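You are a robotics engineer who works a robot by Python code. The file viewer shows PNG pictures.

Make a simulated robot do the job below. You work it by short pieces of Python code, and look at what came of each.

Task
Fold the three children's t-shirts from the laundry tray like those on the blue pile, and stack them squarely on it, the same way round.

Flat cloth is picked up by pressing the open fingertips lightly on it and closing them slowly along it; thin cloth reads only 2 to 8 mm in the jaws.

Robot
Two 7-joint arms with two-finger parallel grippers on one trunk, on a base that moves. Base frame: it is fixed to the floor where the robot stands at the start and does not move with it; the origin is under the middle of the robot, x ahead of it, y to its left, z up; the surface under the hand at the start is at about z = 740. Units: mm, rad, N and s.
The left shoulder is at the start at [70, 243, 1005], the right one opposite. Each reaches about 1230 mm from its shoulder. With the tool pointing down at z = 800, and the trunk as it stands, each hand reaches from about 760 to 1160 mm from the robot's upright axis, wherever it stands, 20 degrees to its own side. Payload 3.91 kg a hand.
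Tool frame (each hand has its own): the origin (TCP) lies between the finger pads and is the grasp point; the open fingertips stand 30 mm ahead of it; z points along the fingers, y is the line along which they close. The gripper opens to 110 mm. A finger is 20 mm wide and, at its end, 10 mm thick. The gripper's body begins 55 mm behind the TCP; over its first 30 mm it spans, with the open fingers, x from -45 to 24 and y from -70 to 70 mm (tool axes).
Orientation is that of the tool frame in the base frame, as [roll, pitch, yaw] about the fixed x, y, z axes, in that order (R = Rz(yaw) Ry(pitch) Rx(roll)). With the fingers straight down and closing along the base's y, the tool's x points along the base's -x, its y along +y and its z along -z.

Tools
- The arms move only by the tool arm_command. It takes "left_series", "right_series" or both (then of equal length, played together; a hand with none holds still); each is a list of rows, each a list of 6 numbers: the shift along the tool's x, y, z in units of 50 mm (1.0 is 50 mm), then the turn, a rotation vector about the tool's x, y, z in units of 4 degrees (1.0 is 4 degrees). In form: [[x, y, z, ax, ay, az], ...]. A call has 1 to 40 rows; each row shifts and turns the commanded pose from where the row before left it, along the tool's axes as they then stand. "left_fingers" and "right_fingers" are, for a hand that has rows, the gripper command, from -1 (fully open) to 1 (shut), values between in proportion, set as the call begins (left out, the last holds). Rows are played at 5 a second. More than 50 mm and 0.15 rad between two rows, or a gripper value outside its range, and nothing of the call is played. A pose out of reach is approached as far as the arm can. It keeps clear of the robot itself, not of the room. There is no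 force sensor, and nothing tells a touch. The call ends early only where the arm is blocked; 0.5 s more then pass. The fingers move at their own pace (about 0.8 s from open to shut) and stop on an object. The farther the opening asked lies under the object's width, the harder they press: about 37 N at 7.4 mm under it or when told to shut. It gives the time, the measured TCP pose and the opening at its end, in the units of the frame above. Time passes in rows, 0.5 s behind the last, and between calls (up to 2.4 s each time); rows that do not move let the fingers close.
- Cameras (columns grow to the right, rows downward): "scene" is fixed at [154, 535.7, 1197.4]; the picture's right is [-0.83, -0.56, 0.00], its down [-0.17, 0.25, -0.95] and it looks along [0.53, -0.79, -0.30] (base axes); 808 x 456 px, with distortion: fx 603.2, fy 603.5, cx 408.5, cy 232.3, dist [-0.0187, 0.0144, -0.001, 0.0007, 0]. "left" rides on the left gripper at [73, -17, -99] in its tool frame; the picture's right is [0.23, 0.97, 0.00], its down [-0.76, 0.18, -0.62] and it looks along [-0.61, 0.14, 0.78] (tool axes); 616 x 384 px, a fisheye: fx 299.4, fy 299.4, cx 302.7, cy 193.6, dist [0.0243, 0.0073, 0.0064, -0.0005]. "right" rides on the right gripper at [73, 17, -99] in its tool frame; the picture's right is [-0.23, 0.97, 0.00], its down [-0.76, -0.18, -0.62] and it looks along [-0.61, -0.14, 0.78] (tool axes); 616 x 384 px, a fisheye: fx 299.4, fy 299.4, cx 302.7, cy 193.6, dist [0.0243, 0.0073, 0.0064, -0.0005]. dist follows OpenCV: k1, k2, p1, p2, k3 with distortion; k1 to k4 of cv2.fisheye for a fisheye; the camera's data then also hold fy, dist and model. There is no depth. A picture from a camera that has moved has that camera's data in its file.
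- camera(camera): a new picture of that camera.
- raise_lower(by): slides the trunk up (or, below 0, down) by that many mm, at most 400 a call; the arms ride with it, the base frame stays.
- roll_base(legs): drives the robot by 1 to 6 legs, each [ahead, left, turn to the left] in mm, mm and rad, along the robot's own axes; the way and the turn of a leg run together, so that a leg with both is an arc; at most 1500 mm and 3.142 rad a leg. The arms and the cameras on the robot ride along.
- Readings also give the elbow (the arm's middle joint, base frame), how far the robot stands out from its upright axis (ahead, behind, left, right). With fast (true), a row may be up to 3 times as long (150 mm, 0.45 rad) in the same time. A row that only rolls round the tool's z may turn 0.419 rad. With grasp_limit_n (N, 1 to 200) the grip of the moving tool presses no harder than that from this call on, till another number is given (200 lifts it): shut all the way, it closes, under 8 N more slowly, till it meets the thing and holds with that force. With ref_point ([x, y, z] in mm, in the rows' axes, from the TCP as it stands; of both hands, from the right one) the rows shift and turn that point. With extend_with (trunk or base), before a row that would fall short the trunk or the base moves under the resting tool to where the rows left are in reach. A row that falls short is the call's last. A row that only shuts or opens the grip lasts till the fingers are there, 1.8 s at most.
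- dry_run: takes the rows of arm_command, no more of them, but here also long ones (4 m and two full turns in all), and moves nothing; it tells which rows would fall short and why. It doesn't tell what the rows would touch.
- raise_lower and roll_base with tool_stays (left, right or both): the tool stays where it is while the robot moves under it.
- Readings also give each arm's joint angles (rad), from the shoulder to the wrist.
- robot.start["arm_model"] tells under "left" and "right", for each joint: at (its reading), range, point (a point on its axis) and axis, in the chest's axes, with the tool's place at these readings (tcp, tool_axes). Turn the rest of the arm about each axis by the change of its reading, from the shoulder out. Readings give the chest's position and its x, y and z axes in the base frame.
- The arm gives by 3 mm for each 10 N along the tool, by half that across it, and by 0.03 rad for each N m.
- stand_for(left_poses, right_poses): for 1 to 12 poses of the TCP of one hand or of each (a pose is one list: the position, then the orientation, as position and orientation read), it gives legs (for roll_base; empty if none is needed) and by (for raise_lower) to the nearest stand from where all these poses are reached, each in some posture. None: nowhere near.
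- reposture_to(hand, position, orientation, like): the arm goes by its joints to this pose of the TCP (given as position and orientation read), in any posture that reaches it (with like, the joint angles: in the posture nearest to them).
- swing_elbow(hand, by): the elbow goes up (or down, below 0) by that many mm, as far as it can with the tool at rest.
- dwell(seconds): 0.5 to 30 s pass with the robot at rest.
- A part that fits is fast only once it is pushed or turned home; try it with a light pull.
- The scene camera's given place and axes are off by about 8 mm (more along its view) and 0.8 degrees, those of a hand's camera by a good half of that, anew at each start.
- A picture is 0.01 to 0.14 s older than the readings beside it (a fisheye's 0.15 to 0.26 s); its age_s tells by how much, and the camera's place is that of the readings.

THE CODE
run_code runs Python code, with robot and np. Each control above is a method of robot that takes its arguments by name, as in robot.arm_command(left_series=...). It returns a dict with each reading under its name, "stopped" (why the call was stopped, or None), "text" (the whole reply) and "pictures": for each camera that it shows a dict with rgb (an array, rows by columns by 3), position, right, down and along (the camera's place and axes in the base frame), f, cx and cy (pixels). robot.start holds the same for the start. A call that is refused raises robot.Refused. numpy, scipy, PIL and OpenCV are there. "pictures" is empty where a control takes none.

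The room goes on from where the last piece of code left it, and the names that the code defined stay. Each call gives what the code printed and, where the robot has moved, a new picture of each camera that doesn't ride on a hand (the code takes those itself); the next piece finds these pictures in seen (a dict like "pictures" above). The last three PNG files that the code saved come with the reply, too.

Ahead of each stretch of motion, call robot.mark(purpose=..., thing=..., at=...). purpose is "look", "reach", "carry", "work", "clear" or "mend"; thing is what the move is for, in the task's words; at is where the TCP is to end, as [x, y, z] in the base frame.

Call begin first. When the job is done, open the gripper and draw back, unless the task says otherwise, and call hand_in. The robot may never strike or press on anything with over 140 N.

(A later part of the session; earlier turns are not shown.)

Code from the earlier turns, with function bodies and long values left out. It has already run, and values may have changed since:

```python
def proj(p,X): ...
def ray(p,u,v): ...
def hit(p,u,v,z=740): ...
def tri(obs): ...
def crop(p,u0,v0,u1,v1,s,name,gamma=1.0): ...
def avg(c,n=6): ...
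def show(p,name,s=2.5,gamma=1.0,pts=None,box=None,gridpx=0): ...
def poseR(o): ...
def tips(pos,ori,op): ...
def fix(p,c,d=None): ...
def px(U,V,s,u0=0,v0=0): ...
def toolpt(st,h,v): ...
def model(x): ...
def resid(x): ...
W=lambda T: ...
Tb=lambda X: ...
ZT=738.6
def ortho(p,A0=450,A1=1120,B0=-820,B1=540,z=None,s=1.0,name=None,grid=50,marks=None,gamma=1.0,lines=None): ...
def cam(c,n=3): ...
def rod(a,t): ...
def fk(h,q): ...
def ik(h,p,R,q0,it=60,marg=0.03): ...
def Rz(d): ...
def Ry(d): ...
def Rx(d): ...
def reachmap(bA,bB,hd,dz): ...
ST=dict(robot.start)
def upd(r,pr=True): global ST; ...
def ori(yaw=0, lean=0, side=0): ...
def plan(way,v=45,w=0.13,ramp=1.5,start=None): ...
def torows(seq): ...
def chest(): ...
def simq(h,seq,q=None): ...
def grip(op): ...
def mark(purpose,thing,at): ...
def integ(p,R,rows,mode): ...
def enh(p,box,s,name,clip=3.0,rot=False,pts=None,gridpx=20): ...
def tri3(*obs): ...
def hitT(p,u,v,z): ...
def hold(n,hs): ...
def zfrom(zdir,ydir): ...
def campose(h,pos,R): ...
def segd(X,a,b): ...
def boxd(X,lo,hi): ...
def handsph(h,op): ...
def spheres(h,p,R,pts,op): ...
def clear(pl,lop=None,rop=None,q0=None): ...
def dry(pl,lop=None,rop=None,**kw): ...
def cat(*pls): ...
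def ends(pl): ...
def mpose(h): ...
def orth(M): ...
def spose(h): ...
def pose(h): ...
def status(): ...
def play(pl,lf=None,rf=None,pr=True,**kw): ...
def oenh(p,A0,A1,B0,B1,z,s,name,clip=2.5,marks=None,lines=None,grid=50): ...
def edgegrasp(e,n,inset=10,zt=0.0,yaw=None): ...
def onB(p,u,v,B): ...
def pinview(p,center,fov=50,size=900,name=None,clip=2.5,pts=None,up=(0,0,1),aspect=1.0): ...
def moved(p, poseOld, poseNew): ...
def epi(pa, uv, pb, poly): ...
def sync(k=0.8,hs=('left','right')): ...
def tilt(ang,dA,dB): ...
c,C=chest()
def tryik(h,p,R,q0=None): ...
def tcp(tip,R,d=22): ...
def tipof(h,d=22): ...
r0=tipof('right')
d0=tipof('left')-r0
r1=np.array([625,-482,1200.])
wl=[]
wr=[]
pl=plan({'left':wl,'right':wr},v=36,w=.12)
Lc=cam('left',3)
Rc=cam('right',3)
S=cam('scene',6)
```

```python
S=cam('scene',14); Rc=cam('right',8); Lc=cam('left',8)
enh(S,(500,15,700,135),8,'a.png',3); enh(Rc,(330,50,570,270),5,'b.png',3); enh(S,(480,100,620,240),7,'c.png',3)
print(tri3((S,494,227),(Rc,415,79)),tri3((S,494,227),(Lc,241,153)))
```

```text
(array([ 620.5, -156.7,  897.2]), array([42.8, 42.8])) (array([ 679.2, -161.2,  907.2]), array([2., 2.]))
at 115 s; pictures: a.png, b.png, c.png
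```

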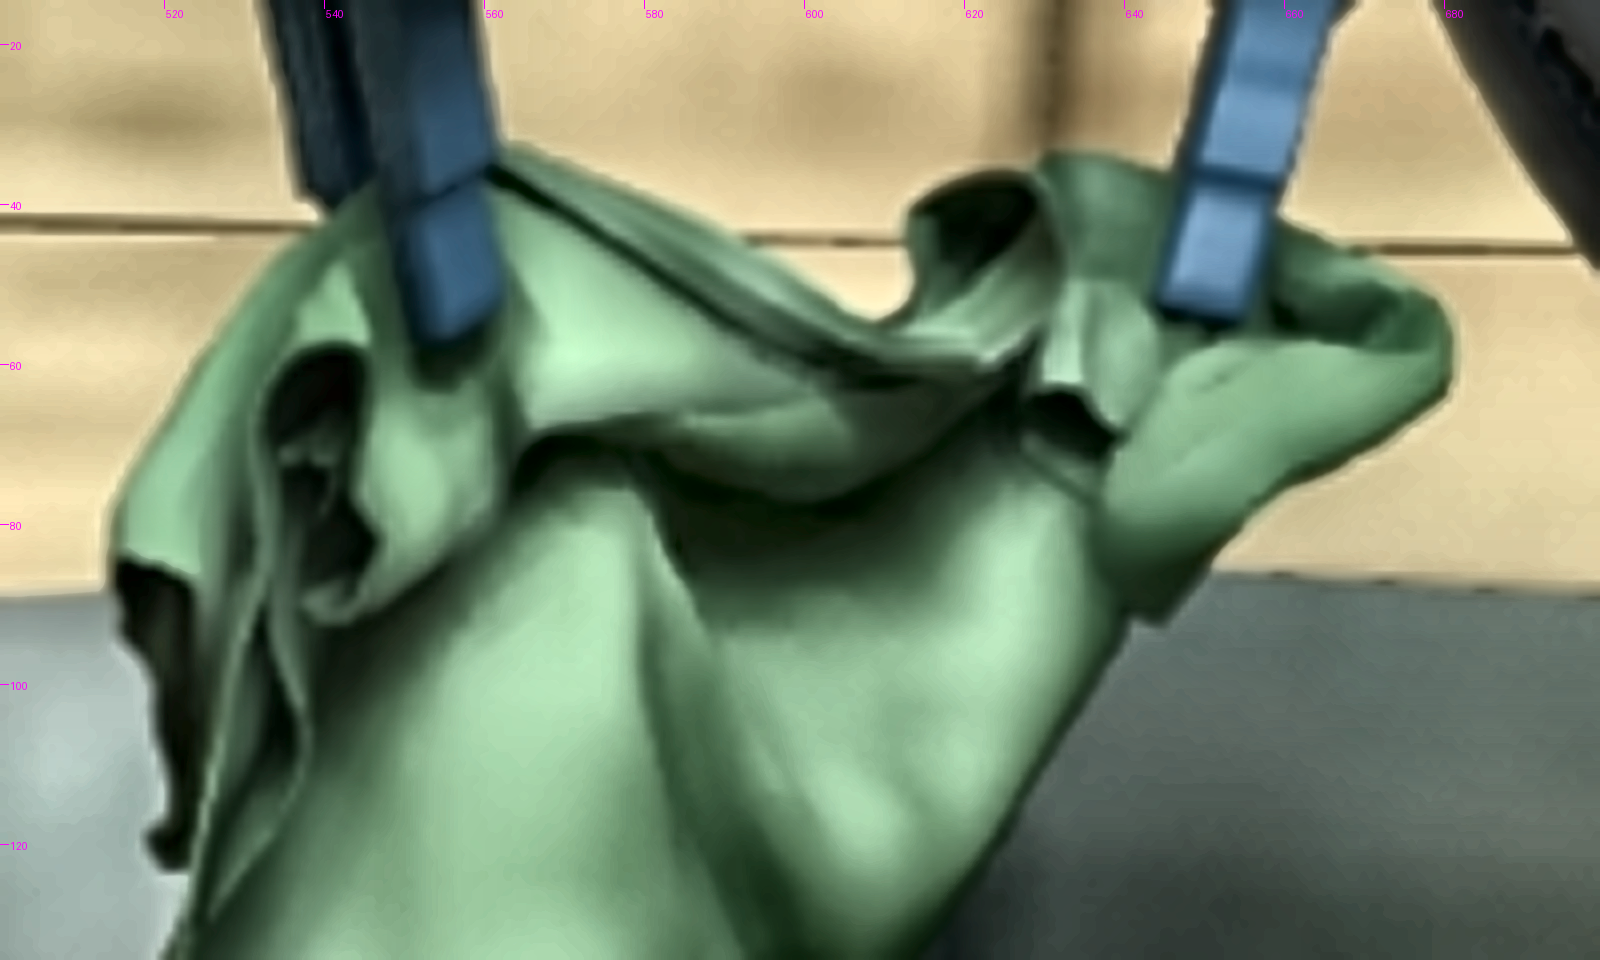

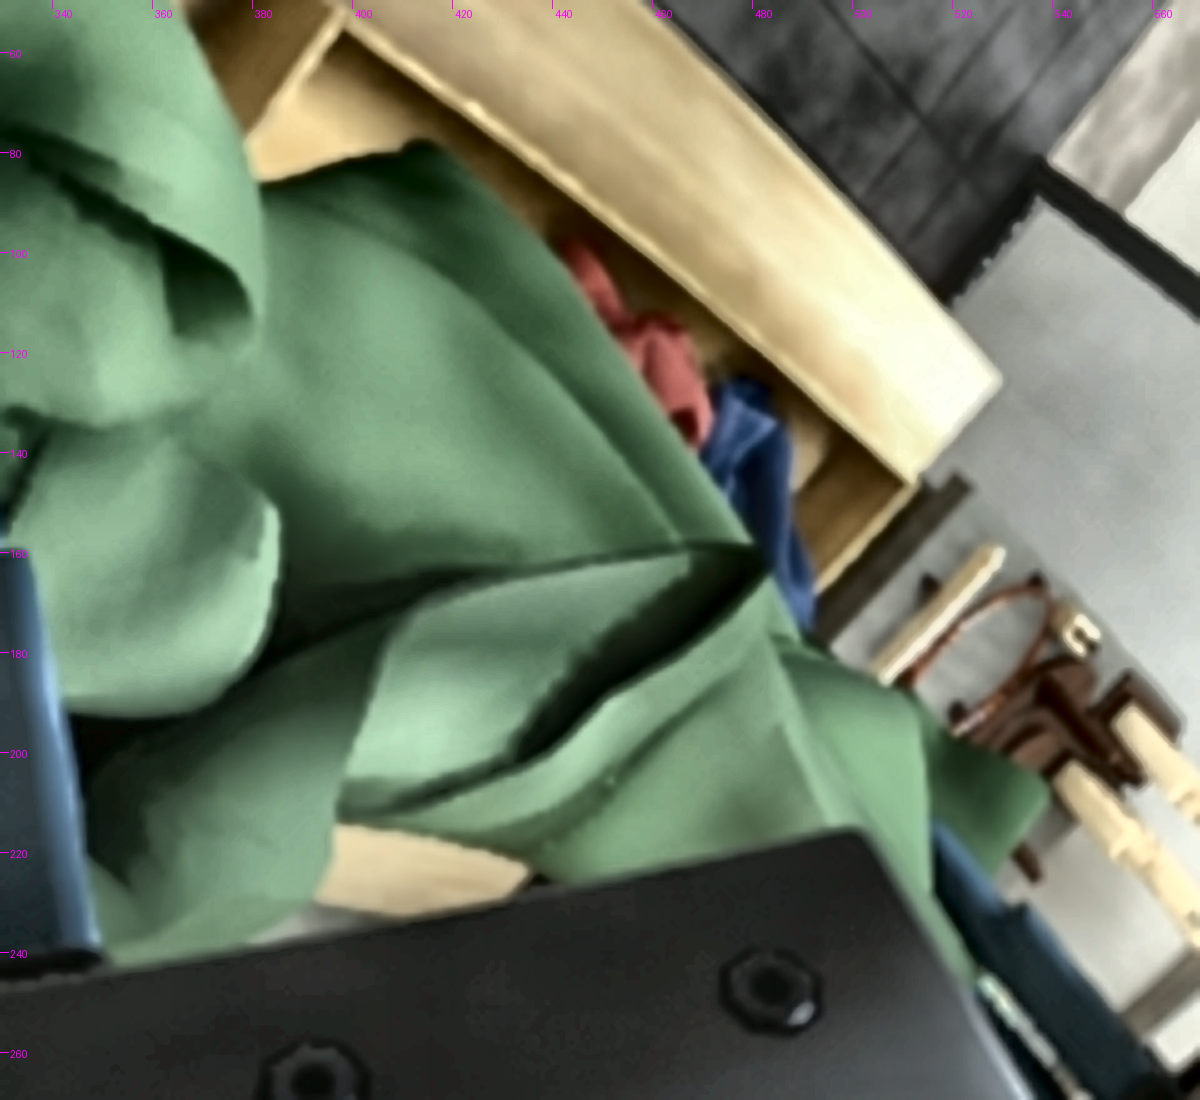

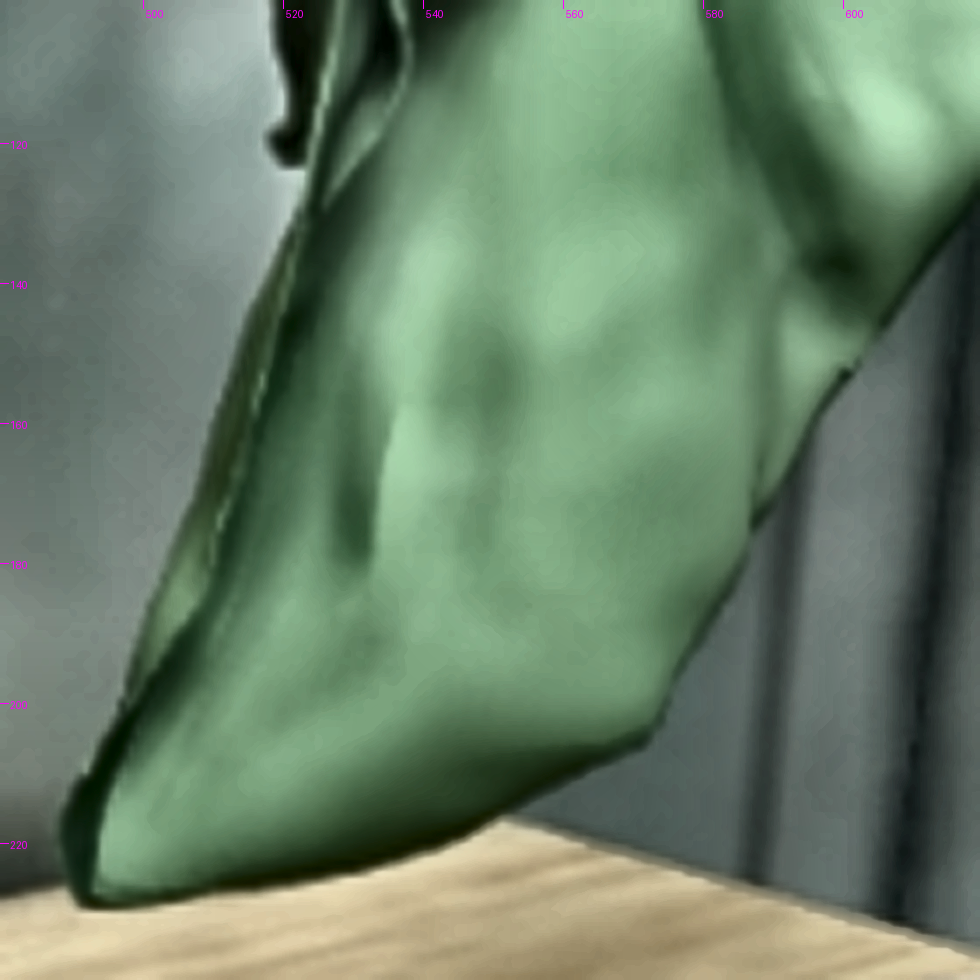

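```python
sync()
def laypath(pts):
    wl=[];wr=[]
    for (A,Bc,z,span,RL,RR) in pts:
        wl.append((tcp([A,Bc+span/2,z],RL),RL)); wr.append((tcp([A,Bc-span/2,z],RR),RR))
    return {'left':wl,'right':wr}
pl=plan(laypath([(610,-420,1080,272,ori(90,-18),tilt(15,.3,1)@ori(36)),(700,-440,950,272,tilt(22,1,-1)@ori(90),tilt(18,1,.3)@ori(34)),(820,-440,830,272,tilt(15,1,-1)@ori(90),tilt(12,1,0)@ori(33)),(915,-440,765,272,tilt(8,0,-1)@ori(90),tilt(5,1,0)@ori(27))]),v=[42,40,36,25])
dry(pl)
print(simq('left',pl['left']))
```

```text
19 rows; ikerr {'left': 1.129, 'right': 0.008} {'l:rail': (-34, 19), 'l:towel': (85, 19), 'l:tipZ': (17, 19), 'r:rwall': (117, 3), 'r:tipZ': (17, 19)}
  q {'left': [1.98, 0.02, -2.57, 1.44, 1.67, -0.54, -3.0], 'right': [1.67, 1.0, -2.27, 1.58, -1.58, 0.89, -2.94]}
   every row is in reach
{'err': np.float64(1.1291), 'q': array([ 1.98,  0.02, -2.57,  1.44,  1.67, -0.54, -3.  ]), 'elB': (np.float64(-95.0), np.float64(249.0)), 'elz': np.float64(1327.0)}
at 115 s; pictures: scene
```

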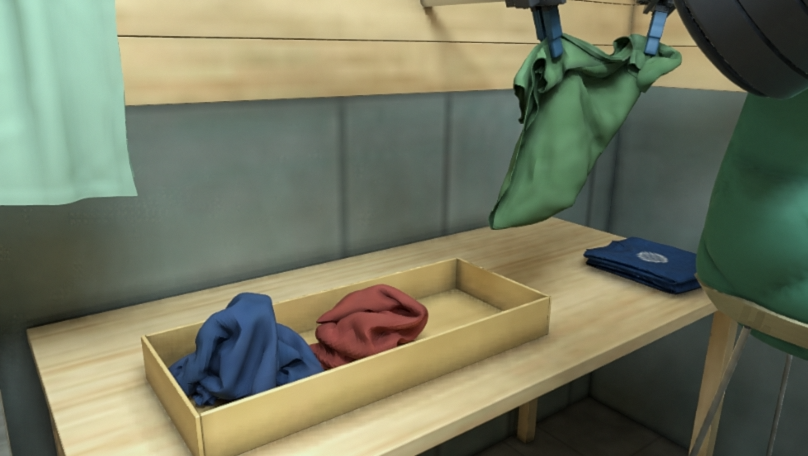

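```python
mark('mend','green t-shirt',pose('left')[0])
r=upd(robot.swing_elbow(hand='left',by=-400))
ok=dry(pl)
```

```text
t 118.8 stopped None
  left [ 621.9 -206.  1219. ] dev [-0.8 -0.9 -0.3] [-0.1 -0.  -0.1] open 4.6 elbow [ 631.  350. 1263.] q [ 1.56  0.44 -1.24  2.19 -1.44  1.45  0.1 ]
  right [ 623.  -488.4 1222.4] dev [-0.5  0.5  0.7] [ 0.   0.  -0.1] open 3.3 elbow [ 309. -907. 1260.] q [ 1.36  1.5  -0.97  2.33 -1.17  1.64 -2.89]
19 rows; ikerr {'left': 0.0, 'right': 0.013} {'l:rail': (52, 2), 'l:towel': (57, 1), 'l:tipZ': (17, 19), 'r:rwall': (118, 6), 'r:tipZ': (17, 19)}
  q {'left': [1.27, 0.04, -1.67, 1.19, -1.75, 1.23, -0.49], 'right': [1.5, 1.06, -2.02, 1.58, -1.68, 1.0, -2.95]}
   every row is in reach
at 119 s; pictures: scene
```

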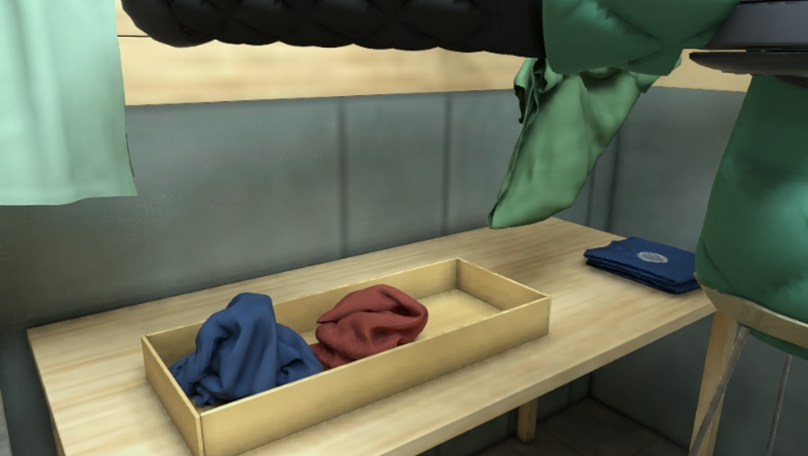

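```python
pl=plan(laypath([(610,-425,1080,272,ori(90,-18),tilt(15,.3,1)@ori(31)),(700,-445,950,272,tilt(22,1,-1)@ori(90),tilt(18,1,.3)@ori(28)),(820,-440,830,272,tilt(15,1,-1)@ori(90),tilt(12,1,0)@ori(27)),(915,-430,762,272,tilt(8,0,-1)@ori(90),tilt(5,1,0)@ori(23))]),v=[42,40,36,25])
if dry(pl):
    mark('mend','green t-shirt',pl['left'][-1][0])
    play(pl)
    Lc=cam('left',2); Rc=cam('right',2); S=cam('scene',3)
    show(Lc,'a.png',2,gamma=.7); show(Rc,'b.png',2,gamma=.7); enh(S,(420,180,680,330),5,'c.png',2)
```

```text
19 rows; ikerr {'left': 0.0, 'right': 0.001} {'l:rail': (51, 2), 'l:towel': (57, 1), 'l:tipZ': (14, 19), 'r:rwall': (119, 4), 'r:tipZ': (14, 19)}
  q {'left': [1.27, 0.06, -1.68, 1.2, -1.74, 1.23, -0.5], 'right': [1.04, 1.08, -1.37, 1.59, -1.88, 1.23, -2.92]}
   every row is in reach
t 124.4 stopped None
  left [ 919.4 -290.2  785. ] dev [4.4 0.8 1.2] [-0.1  0.1  0.1] open 4.9 elbow [ 659.  158. 1092.] q [ 1.28  0.07 -1.67  1.23 -1.75  1.23 -0.48]
  right [ 915.6 -562.8  785.2] dev [2.5 3.2 1.3] [ 0.1 -0.1  0.2] open 3.3 elbow [ 478. -815. 1118.] q [ 1.06  1.09 -1.39  1.62 -1.88  1.23 -2.9 ]
at 125 s; pictures: scene, a.png, b.png, c.png
```

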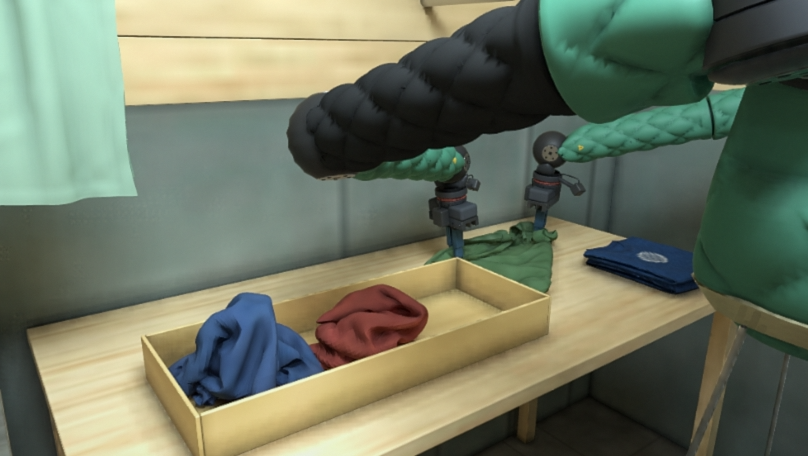

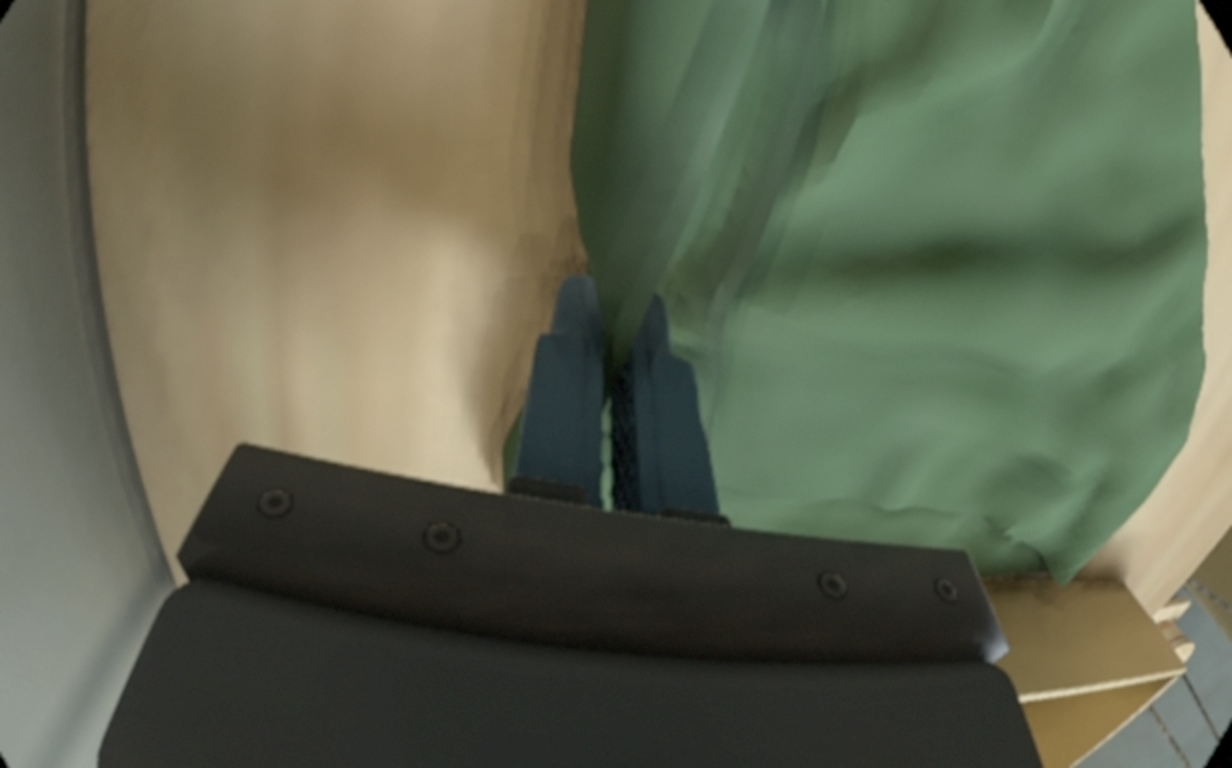

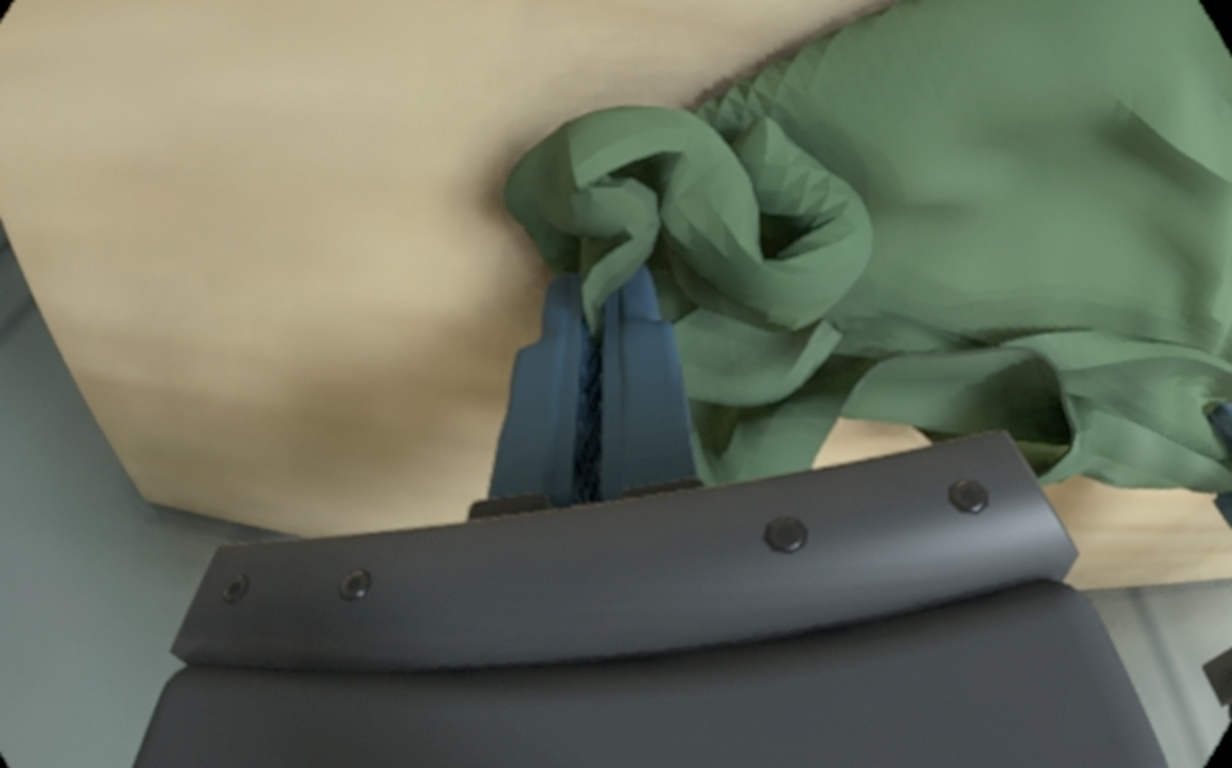

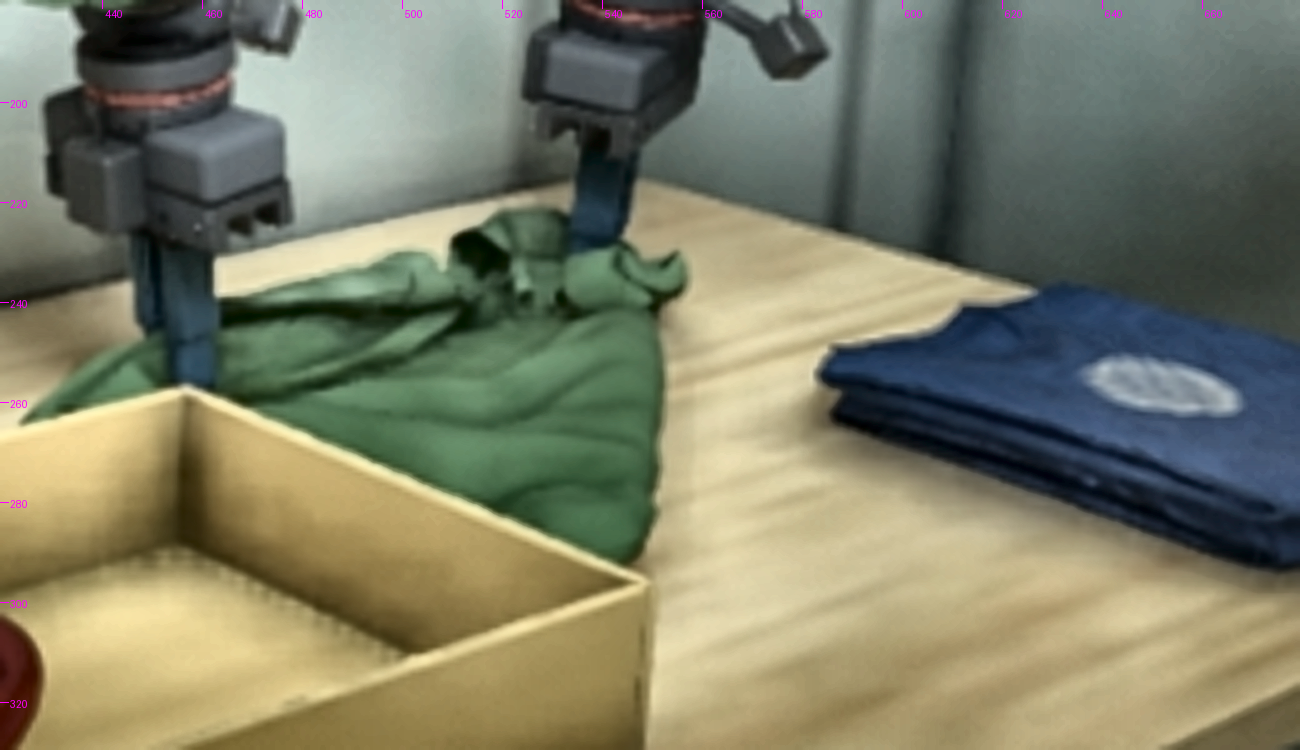

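```python
sync(.7)
pL,RL=pose('left'); pR,RR=pose('right')
pl=plan({'left':[(pL+[0,0,6],RL),(pL+[0,5,70],ori(80,-6)),([880,-260,960],ori(25,-16))],
         'right':[(pR+[0,0,6],RR),(pR+[0,-3,70],ori(15,0)),([880,-570,960],ori(-25,-16))]},v=[5,35,45],w=.145)
if dry(pl,45,45):
    mark('mend','green t-shirt',[880,-570,960])
    play(pl,lf=45,rf=45)
    Lc=cam('left',6); Rc=cam('right',6); S=cam('scene',6)
    oenh(Lc,680,1060,-660,-120,12,2.6,'a.png'); oenh(Rc,680,1060,-700,-160,15,2.6,'b.png'); enh(S,(420,190,620,310),7,'c.png',2)
```

```text
12 rows; ikerr {'left': 0.001, 'right': 0.0} {'l:rail': (66, 10), 'l:tipZ': (17, 1), 'r:tipZ': (17, 1)}
  q {'left': [1.41, 0.14, -1.55, 1.35, -1.44, 1.53, -1.6], 'right': [1.21, 1.13, -1.29, 1.62, -1.49, 1.69, -2.13]}
   every row is in reach
t 127.5 stopped None
  left [ 881.1 -260.7  958.2] dev [ 1.1 -0.7 -1.8] [-0.2 -0.2 -0.1] open 44.6 elbow [ 674.  204. 1172.] q [ 1.42  0.15 -1.55  1.38 -1.45  1.53 -1.58]
  right [ 883.4 -569.2  961.5] dev [3.4 0.8 1.5] [ 0.1 -0.2  0.1] open 45.1 elbow [ 475. -827. 1168.] q [ 1.2   1.14 -1.26  1.64 -1.5   1.69 -2.13]
at 127 s; pictures: scene, a.png, b.png, c.png
```

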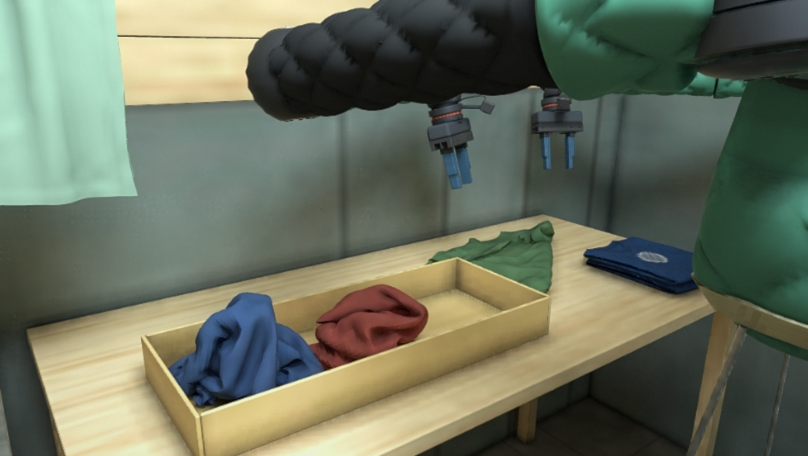

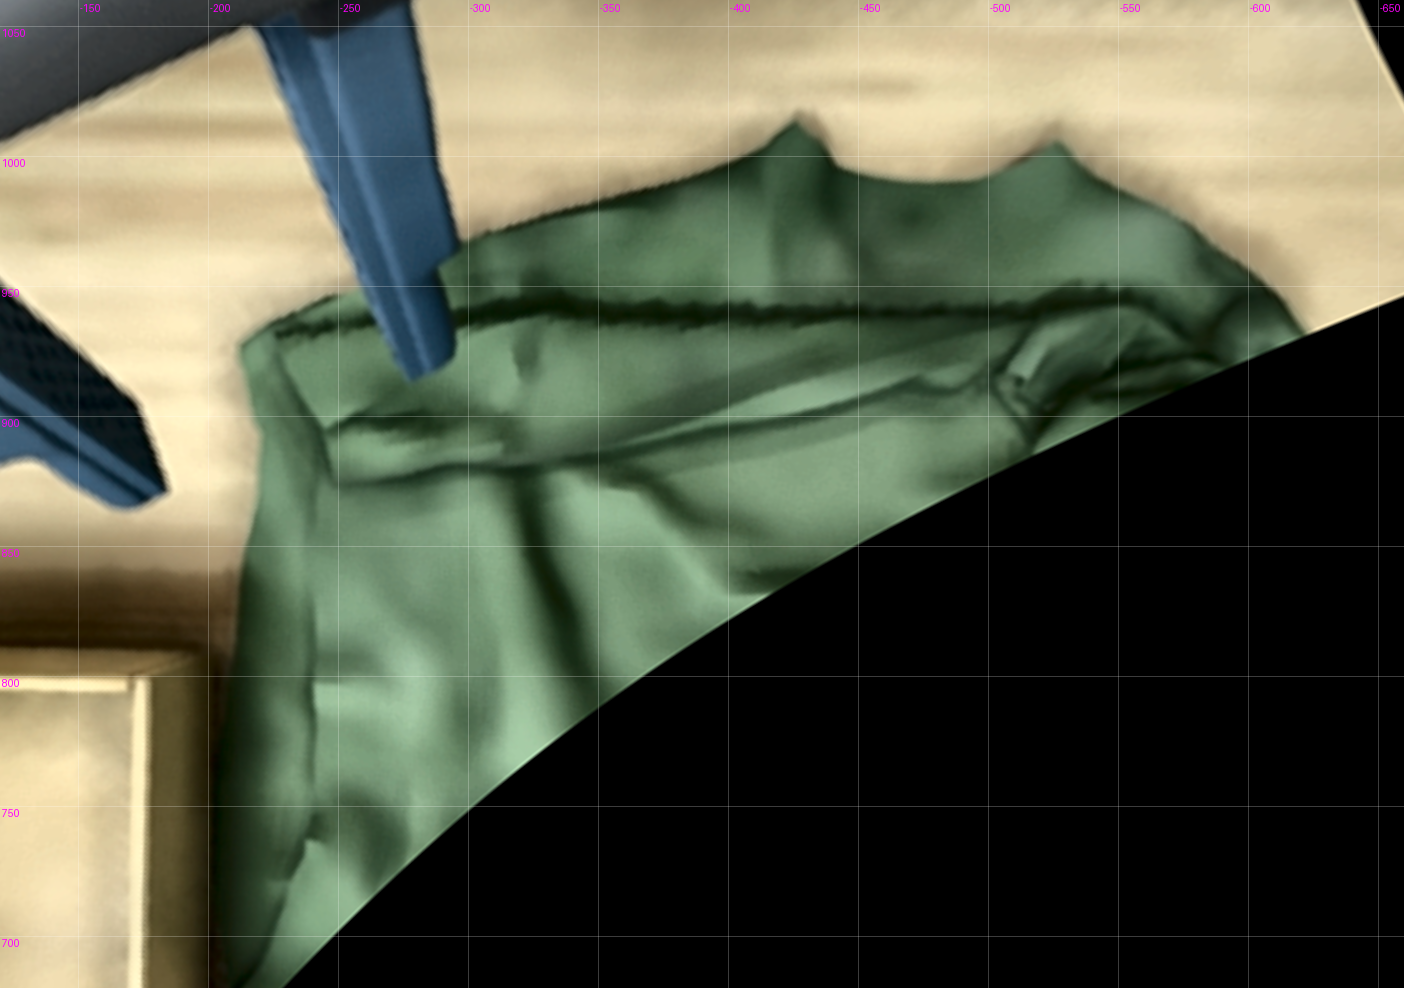

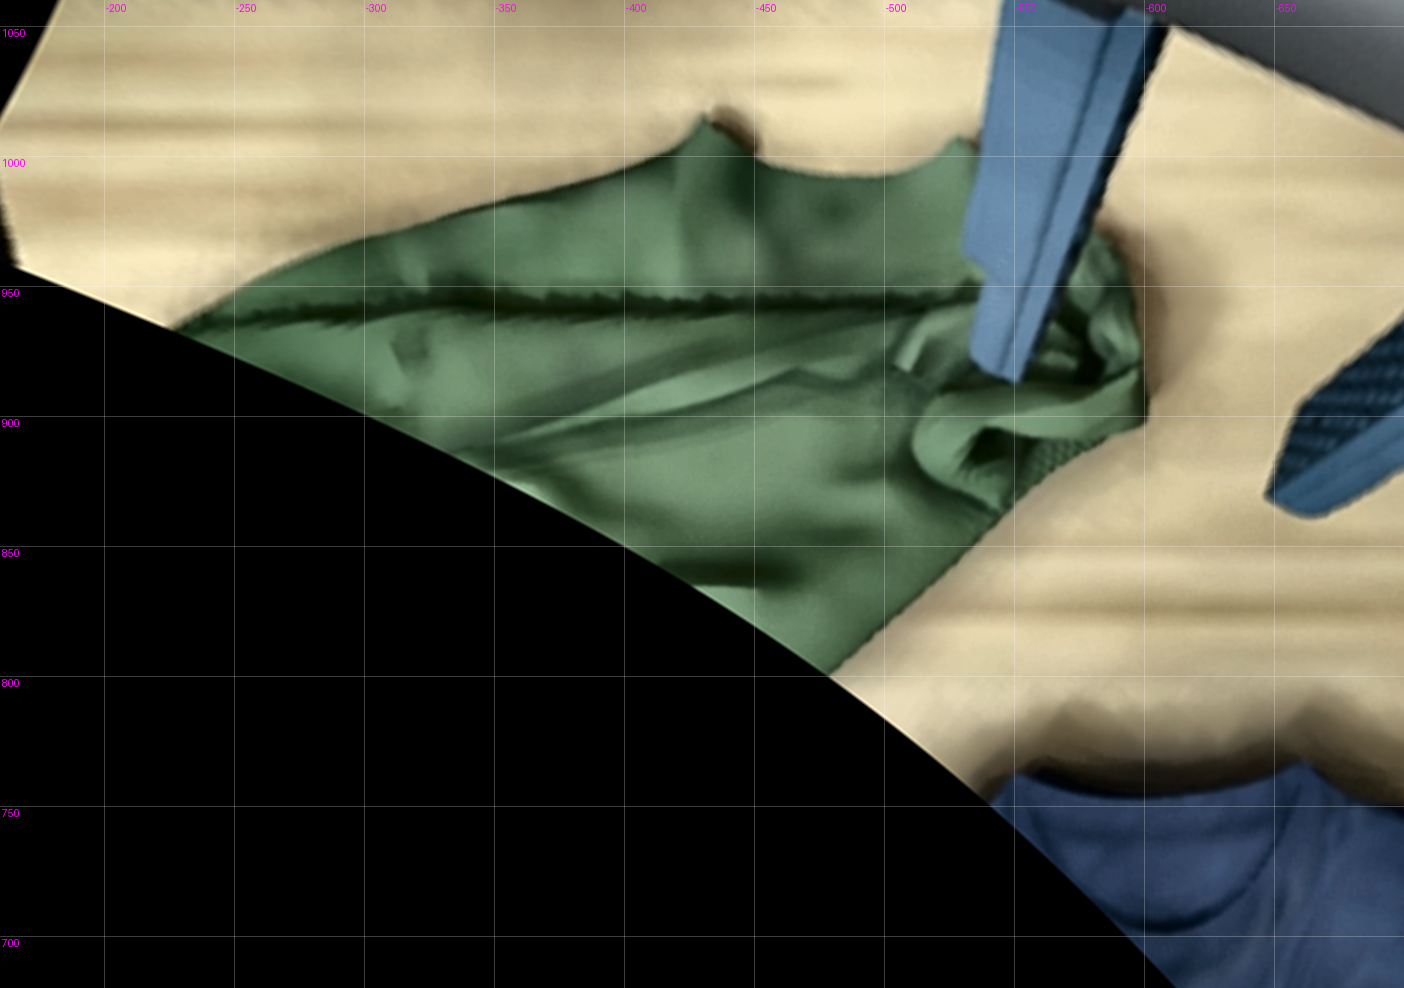

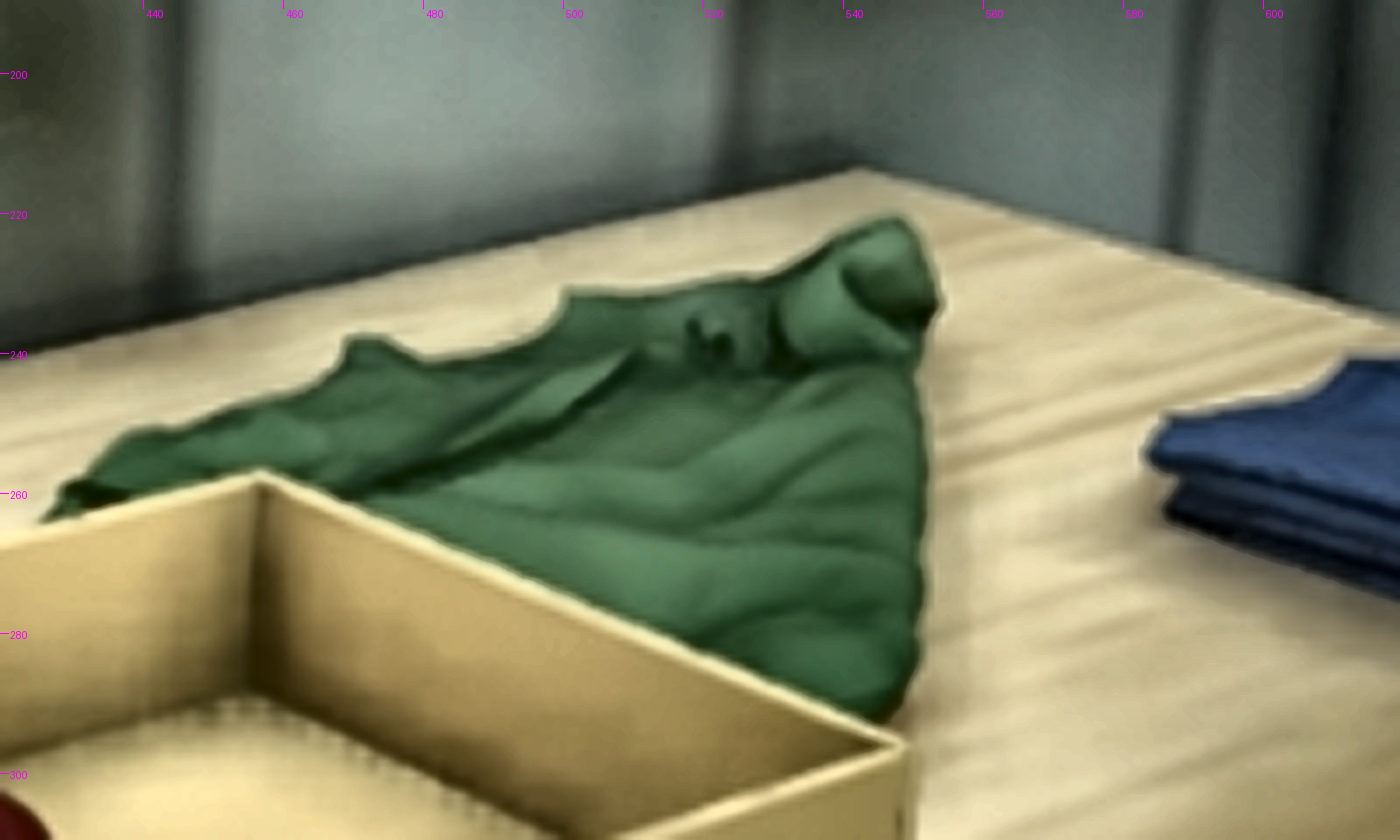

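```python
LA,RA,SA=Lc,Rc,S
pl=plan({'left':[([965,-335,850],ori(106,0))],'right':[([958,-578,865],ori(-128,0))]},v=40,w=.145)
if dry(pl,34,40):
    mark('mend','green t-shirt',[958,-578,865])
    play(pl,lf=34,rf=40)
    Lc=cam('left',6); Rc=cam('right',6)
    oenh(Lc,880,1040,-440,-200,10,5,'a.png',grid=20); enh(Rc,(120,0,500,240),4,'b.png',3); 
    enh(RA,(230,30,430,200),6,'c.png',3)
```

```text
15 rows; ikerr {'left': 0.001, 'right': 0.001} {'l:rail': (72, 1), 'r:back': (50, 15)}
  q {'left': [1.37, -0.1, -1.69, 0.99, -1.68, 1.37, -0.27], 'right': [1.13, 1.04, -1.3, 1.5, -1.79, 1.44, -0.37]}
   every row is in reach
t 131.3 stopped None
  left [ 965.9 -334.5  850.2] dev [0.9 0.5 0.2] [-0.  -0.2 -0. ] open 33.6 elbow [ 673.   74. 1144.] q [ 1.38 -0.09 -1.69  1.03 -1.7   1.38 -0.25]
  right [ 959.2 -578.   865.5] dev [1.2 0.  0.5] [-0.1 -0.2  0.3] open 40.0 elbow [ 504. -800. 1138.] q [ 1.14  1.05 -1.31  1.52 -1.79  1.44 -0.36]
at 131 s; pictures: scene, a.png, b.png, c.png
```

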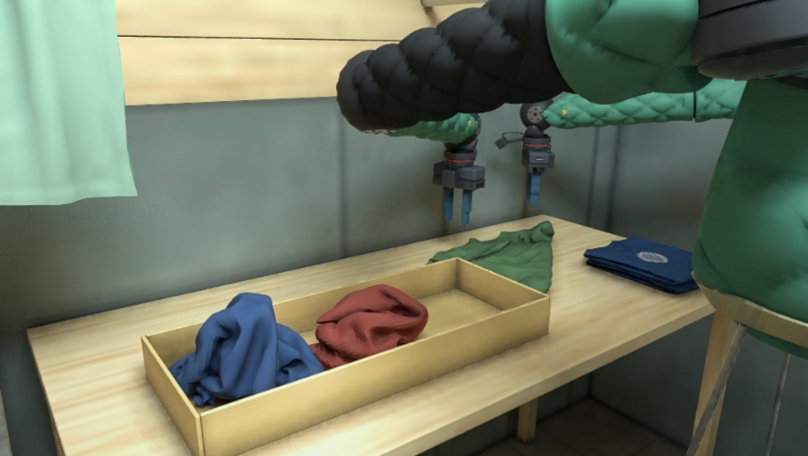

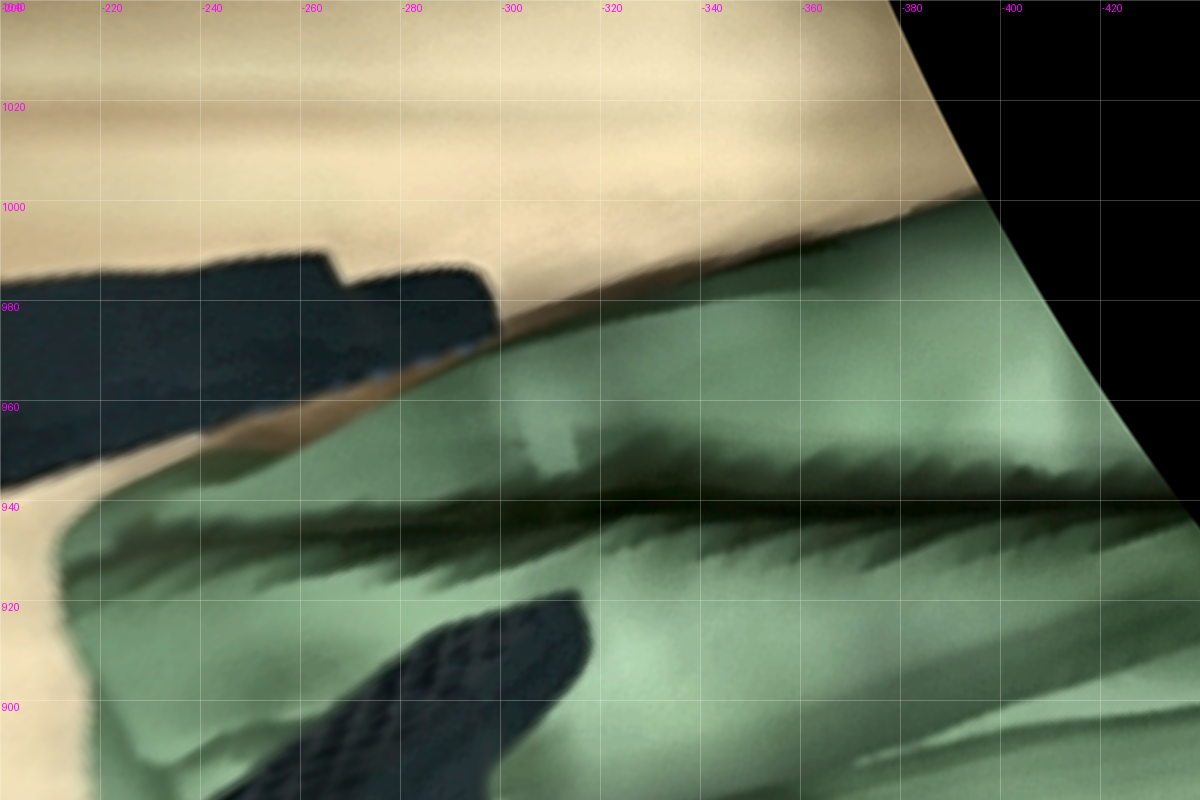

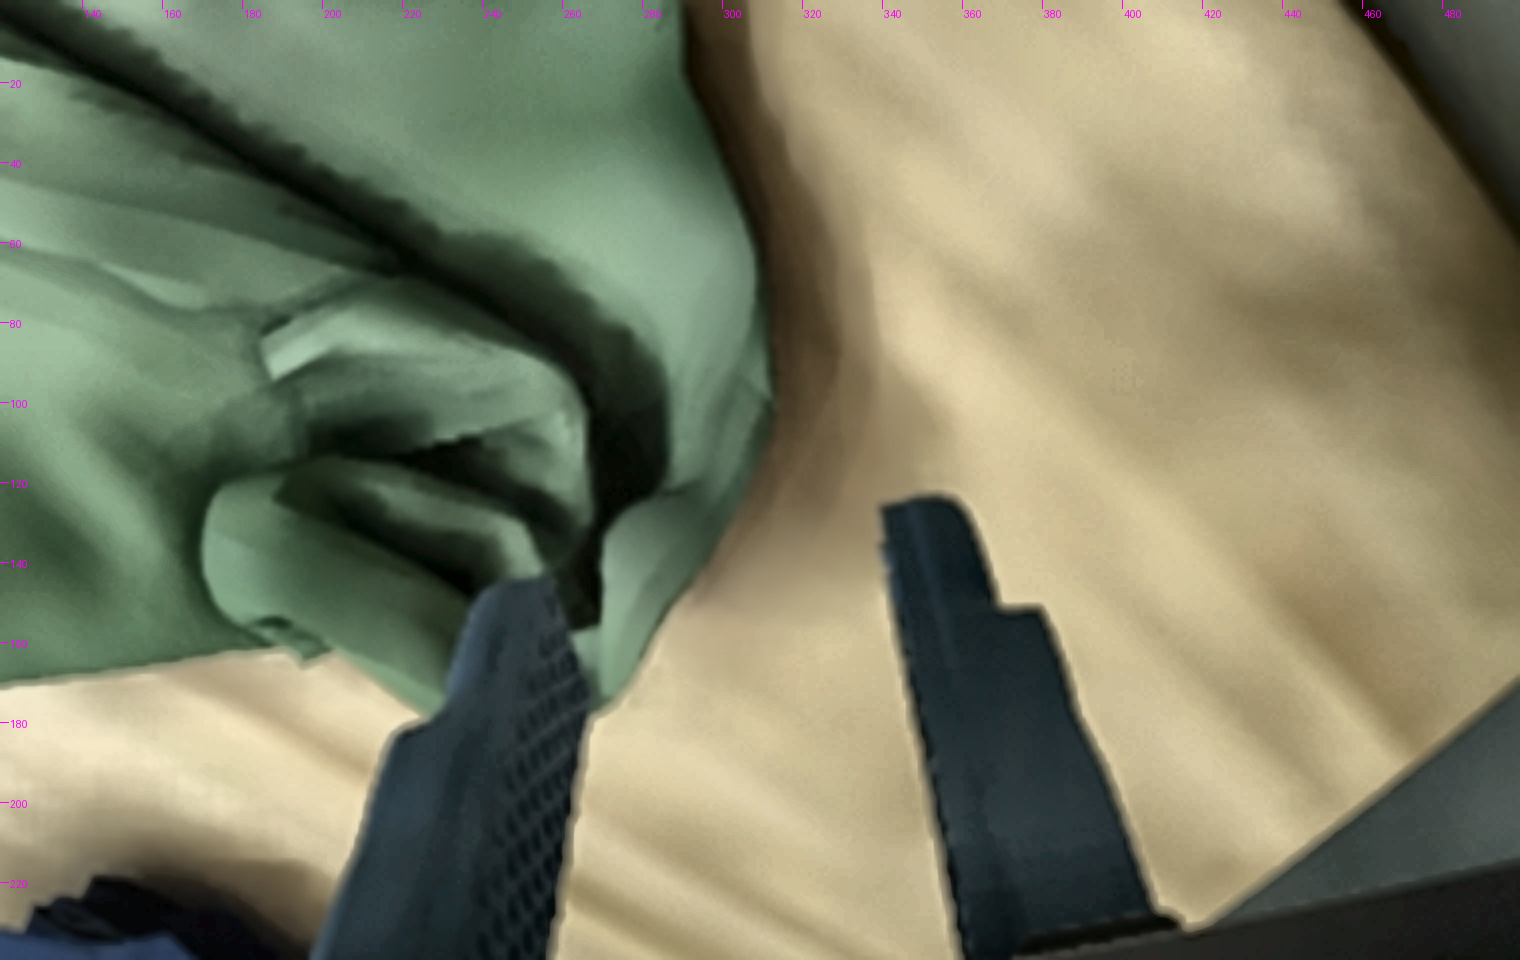

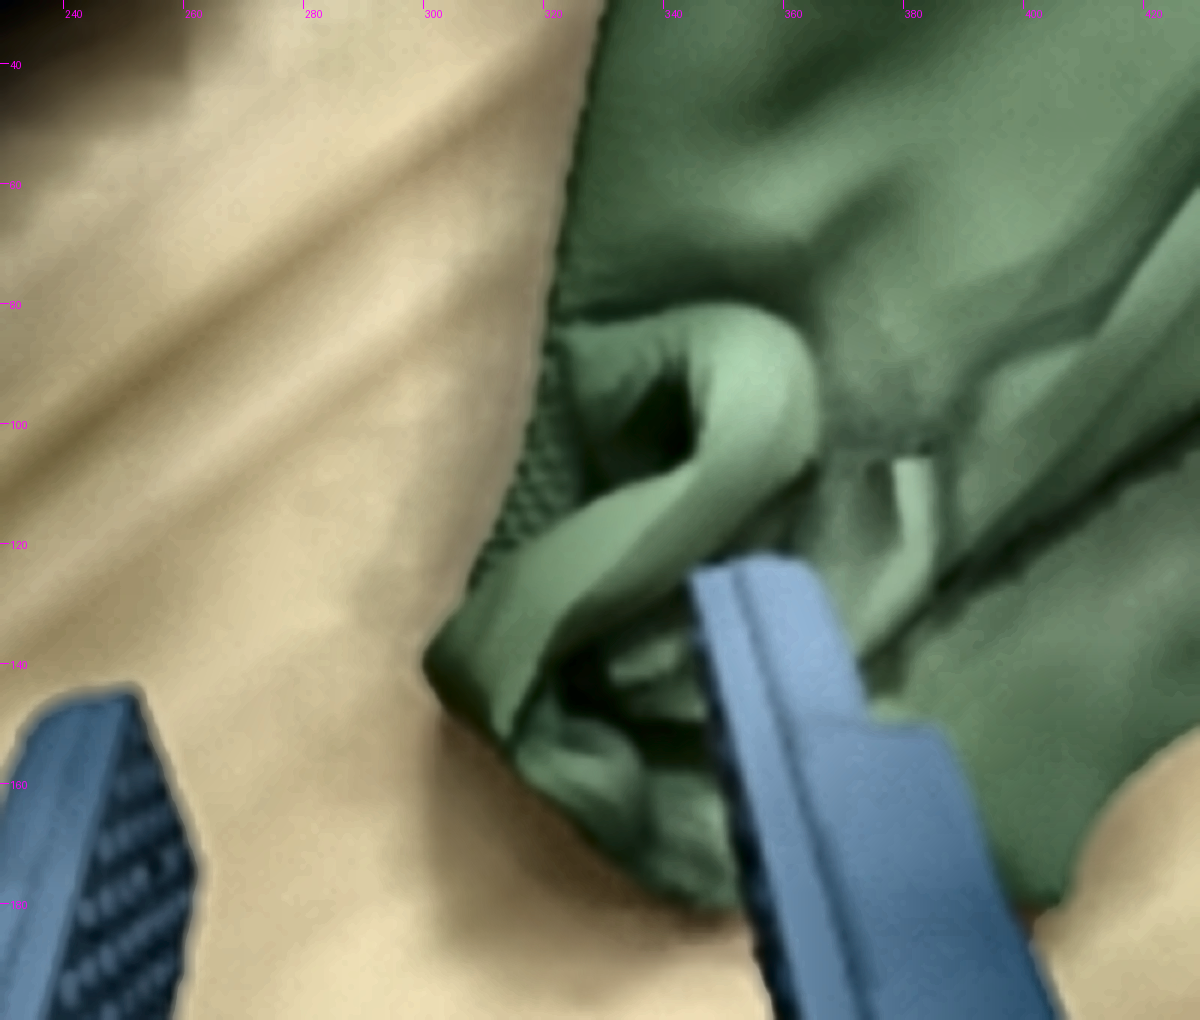

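```python
S=cam('scene',8)
sil=[(505,231),(518,230),(528,229),(536,225),(542,222),(548,221),(552,226),(554,233)]
for uv in [(291,15),(304,50),(311,85),(311,100),(298,122),(285,140),(272,135),(272,172)]:
    print(uv,epi(Rc,uv,S,sil),epi(Rc,uv,RA,[(405,180),(380,180),(348,181),(335,172),(315,155),(300,139)]))
# left seam height
for B in (-320,-340,-360):
    e={-320:978,-340:985,-360:991}[B]; uv=proj(Lc,W([e,B,ZT+10])); 
    poly=[proj(RA,W([a,b,ZT+15])) for a,b in [(958,-262),(969,-300),(983,-350),(995,-400)]]
    print(B,epi(Lc,uv,RA,poly))
```

```text
(291, 15) (array([1000.4, -538.1,  754.2]), 0.3, array([506., 231.])) (array([1000.2, -538.1,  753.9]), 0.2, array([397., 180.]))
(304, 50) (array([ 986.7, -560.2,  755.9]), 0.3, array([516., 230.])) (array([ 986. , -560.9,  749.7]), 0.1, array([373., 180.]))
(311, 85) (array([ 971.1, -579.1,  759.2]), 0.1, array([526., 229.])) (array([ 970.4, -579.7,  756.6]), 0.1, array([353., 181.]))
(311, 100) (array([ 963.4, -585.4,  763.2]), 0.0, array([530., 228.])) (array([ 960. , -588.5,  751. ]), 0.0, array([342., 176.]))
(298, 122) (array([ 948.2, -586.1,  773.5]), 0.1, array([535., 226.])) (array([ 949. , -585.4,  776. ]), 0.0, array([339., 175.]))
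(285, 140) (array([ 935.2, -585.2,  782. ]), 0.1, array([539., 224.])) (array([ 945.4, -578.9,  804.4]), 0.0, array([344., 178.]))
(272, 135) (array([ 932.7, -576. ,  781.9]), 0.1, array([537., 224.])) (array([ 950.1, -567.2,  818.8]), 0.2, array([359., 181.]))
(272, 172) (array([ 914.2, -590.4,  792.3]), 0.0, array([547., 221.])) (array([ 913.9, -590.2,  792. ]), 0.3, array([316., 156.]))
-320 (array([ 977.8, -319.4,  747.4]), 0.1, array([529.,  66.]))
-340 (array([ 984.7, -338.9,  745. ]), 0.0, array([519.,  78.]))
-360 (array([ 990.8, -359. ,  742.8]), 0.3, array([508.,  91.]))
at 131 s; pictures: none, as the robot has not moved
```

```python
sync(.7)
gL=np.array([973.5,-337,769.5]); gR=np.array([937,-587,793.]); RL=ori(106); RR=ori(-176)
pl=plan({'left':[(gL+[0,0,45],RL),(gL+[0,0,14],RL),(gL,RL)],'right':[(gR+[0,0,45],RR),(gR+[0,0,14],RR),(gR,RR)]},v=[40,25,10],w=.145)
if dry(pl,34,28):
    mark('mend','shoulders of the green t-shirt',gL)
    play(pl,lf=34,rf=28)
    L1=cam('left',1); R1=cam('right',1)
    show(L1,'a.png',2,gamma=.7); show(R1,'b.png',2,gamma=.7)
```

```text
11 rows; ikerr {'left': 0.001, 'right': 0.0} {'l:rail': (105, 1), 'l:back': (52, 8), 'l:tipZ': (0, 11), 'r:back': (43, 4), 'r:tipZ': (24, 11)}
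  q {'left': [1.28, -0.16, -1.72, 0.84, -1.72, 1.3, -0.35], 'right': [1.03, 1.04, -1.3, 1.49, -1.83, 1.35, 0.46]}
   every row is in reach
t 134.0 stopped None
  left [ 973.5 -338.   772.1] dev [ 0.  -1.   2.6] [-0.  -0.  -0.2] open 33.7 elbow [ 659.   44. 1105.] q [ 1.3  -0.14 -1.72  0.88 -1.72  1.3  -0.32]
  right [ 939.4 -586.2  795.2] dev [2.4 0.8 2.2] [-0.  -0.   0.1] open 27.8 elbow [ 493. -800. 1108.] q [ 1.03  1.05 -1.3   1.51 -1.83  1.35  0.47]
at 134 s; pictures: scene, a.png, b.png
```

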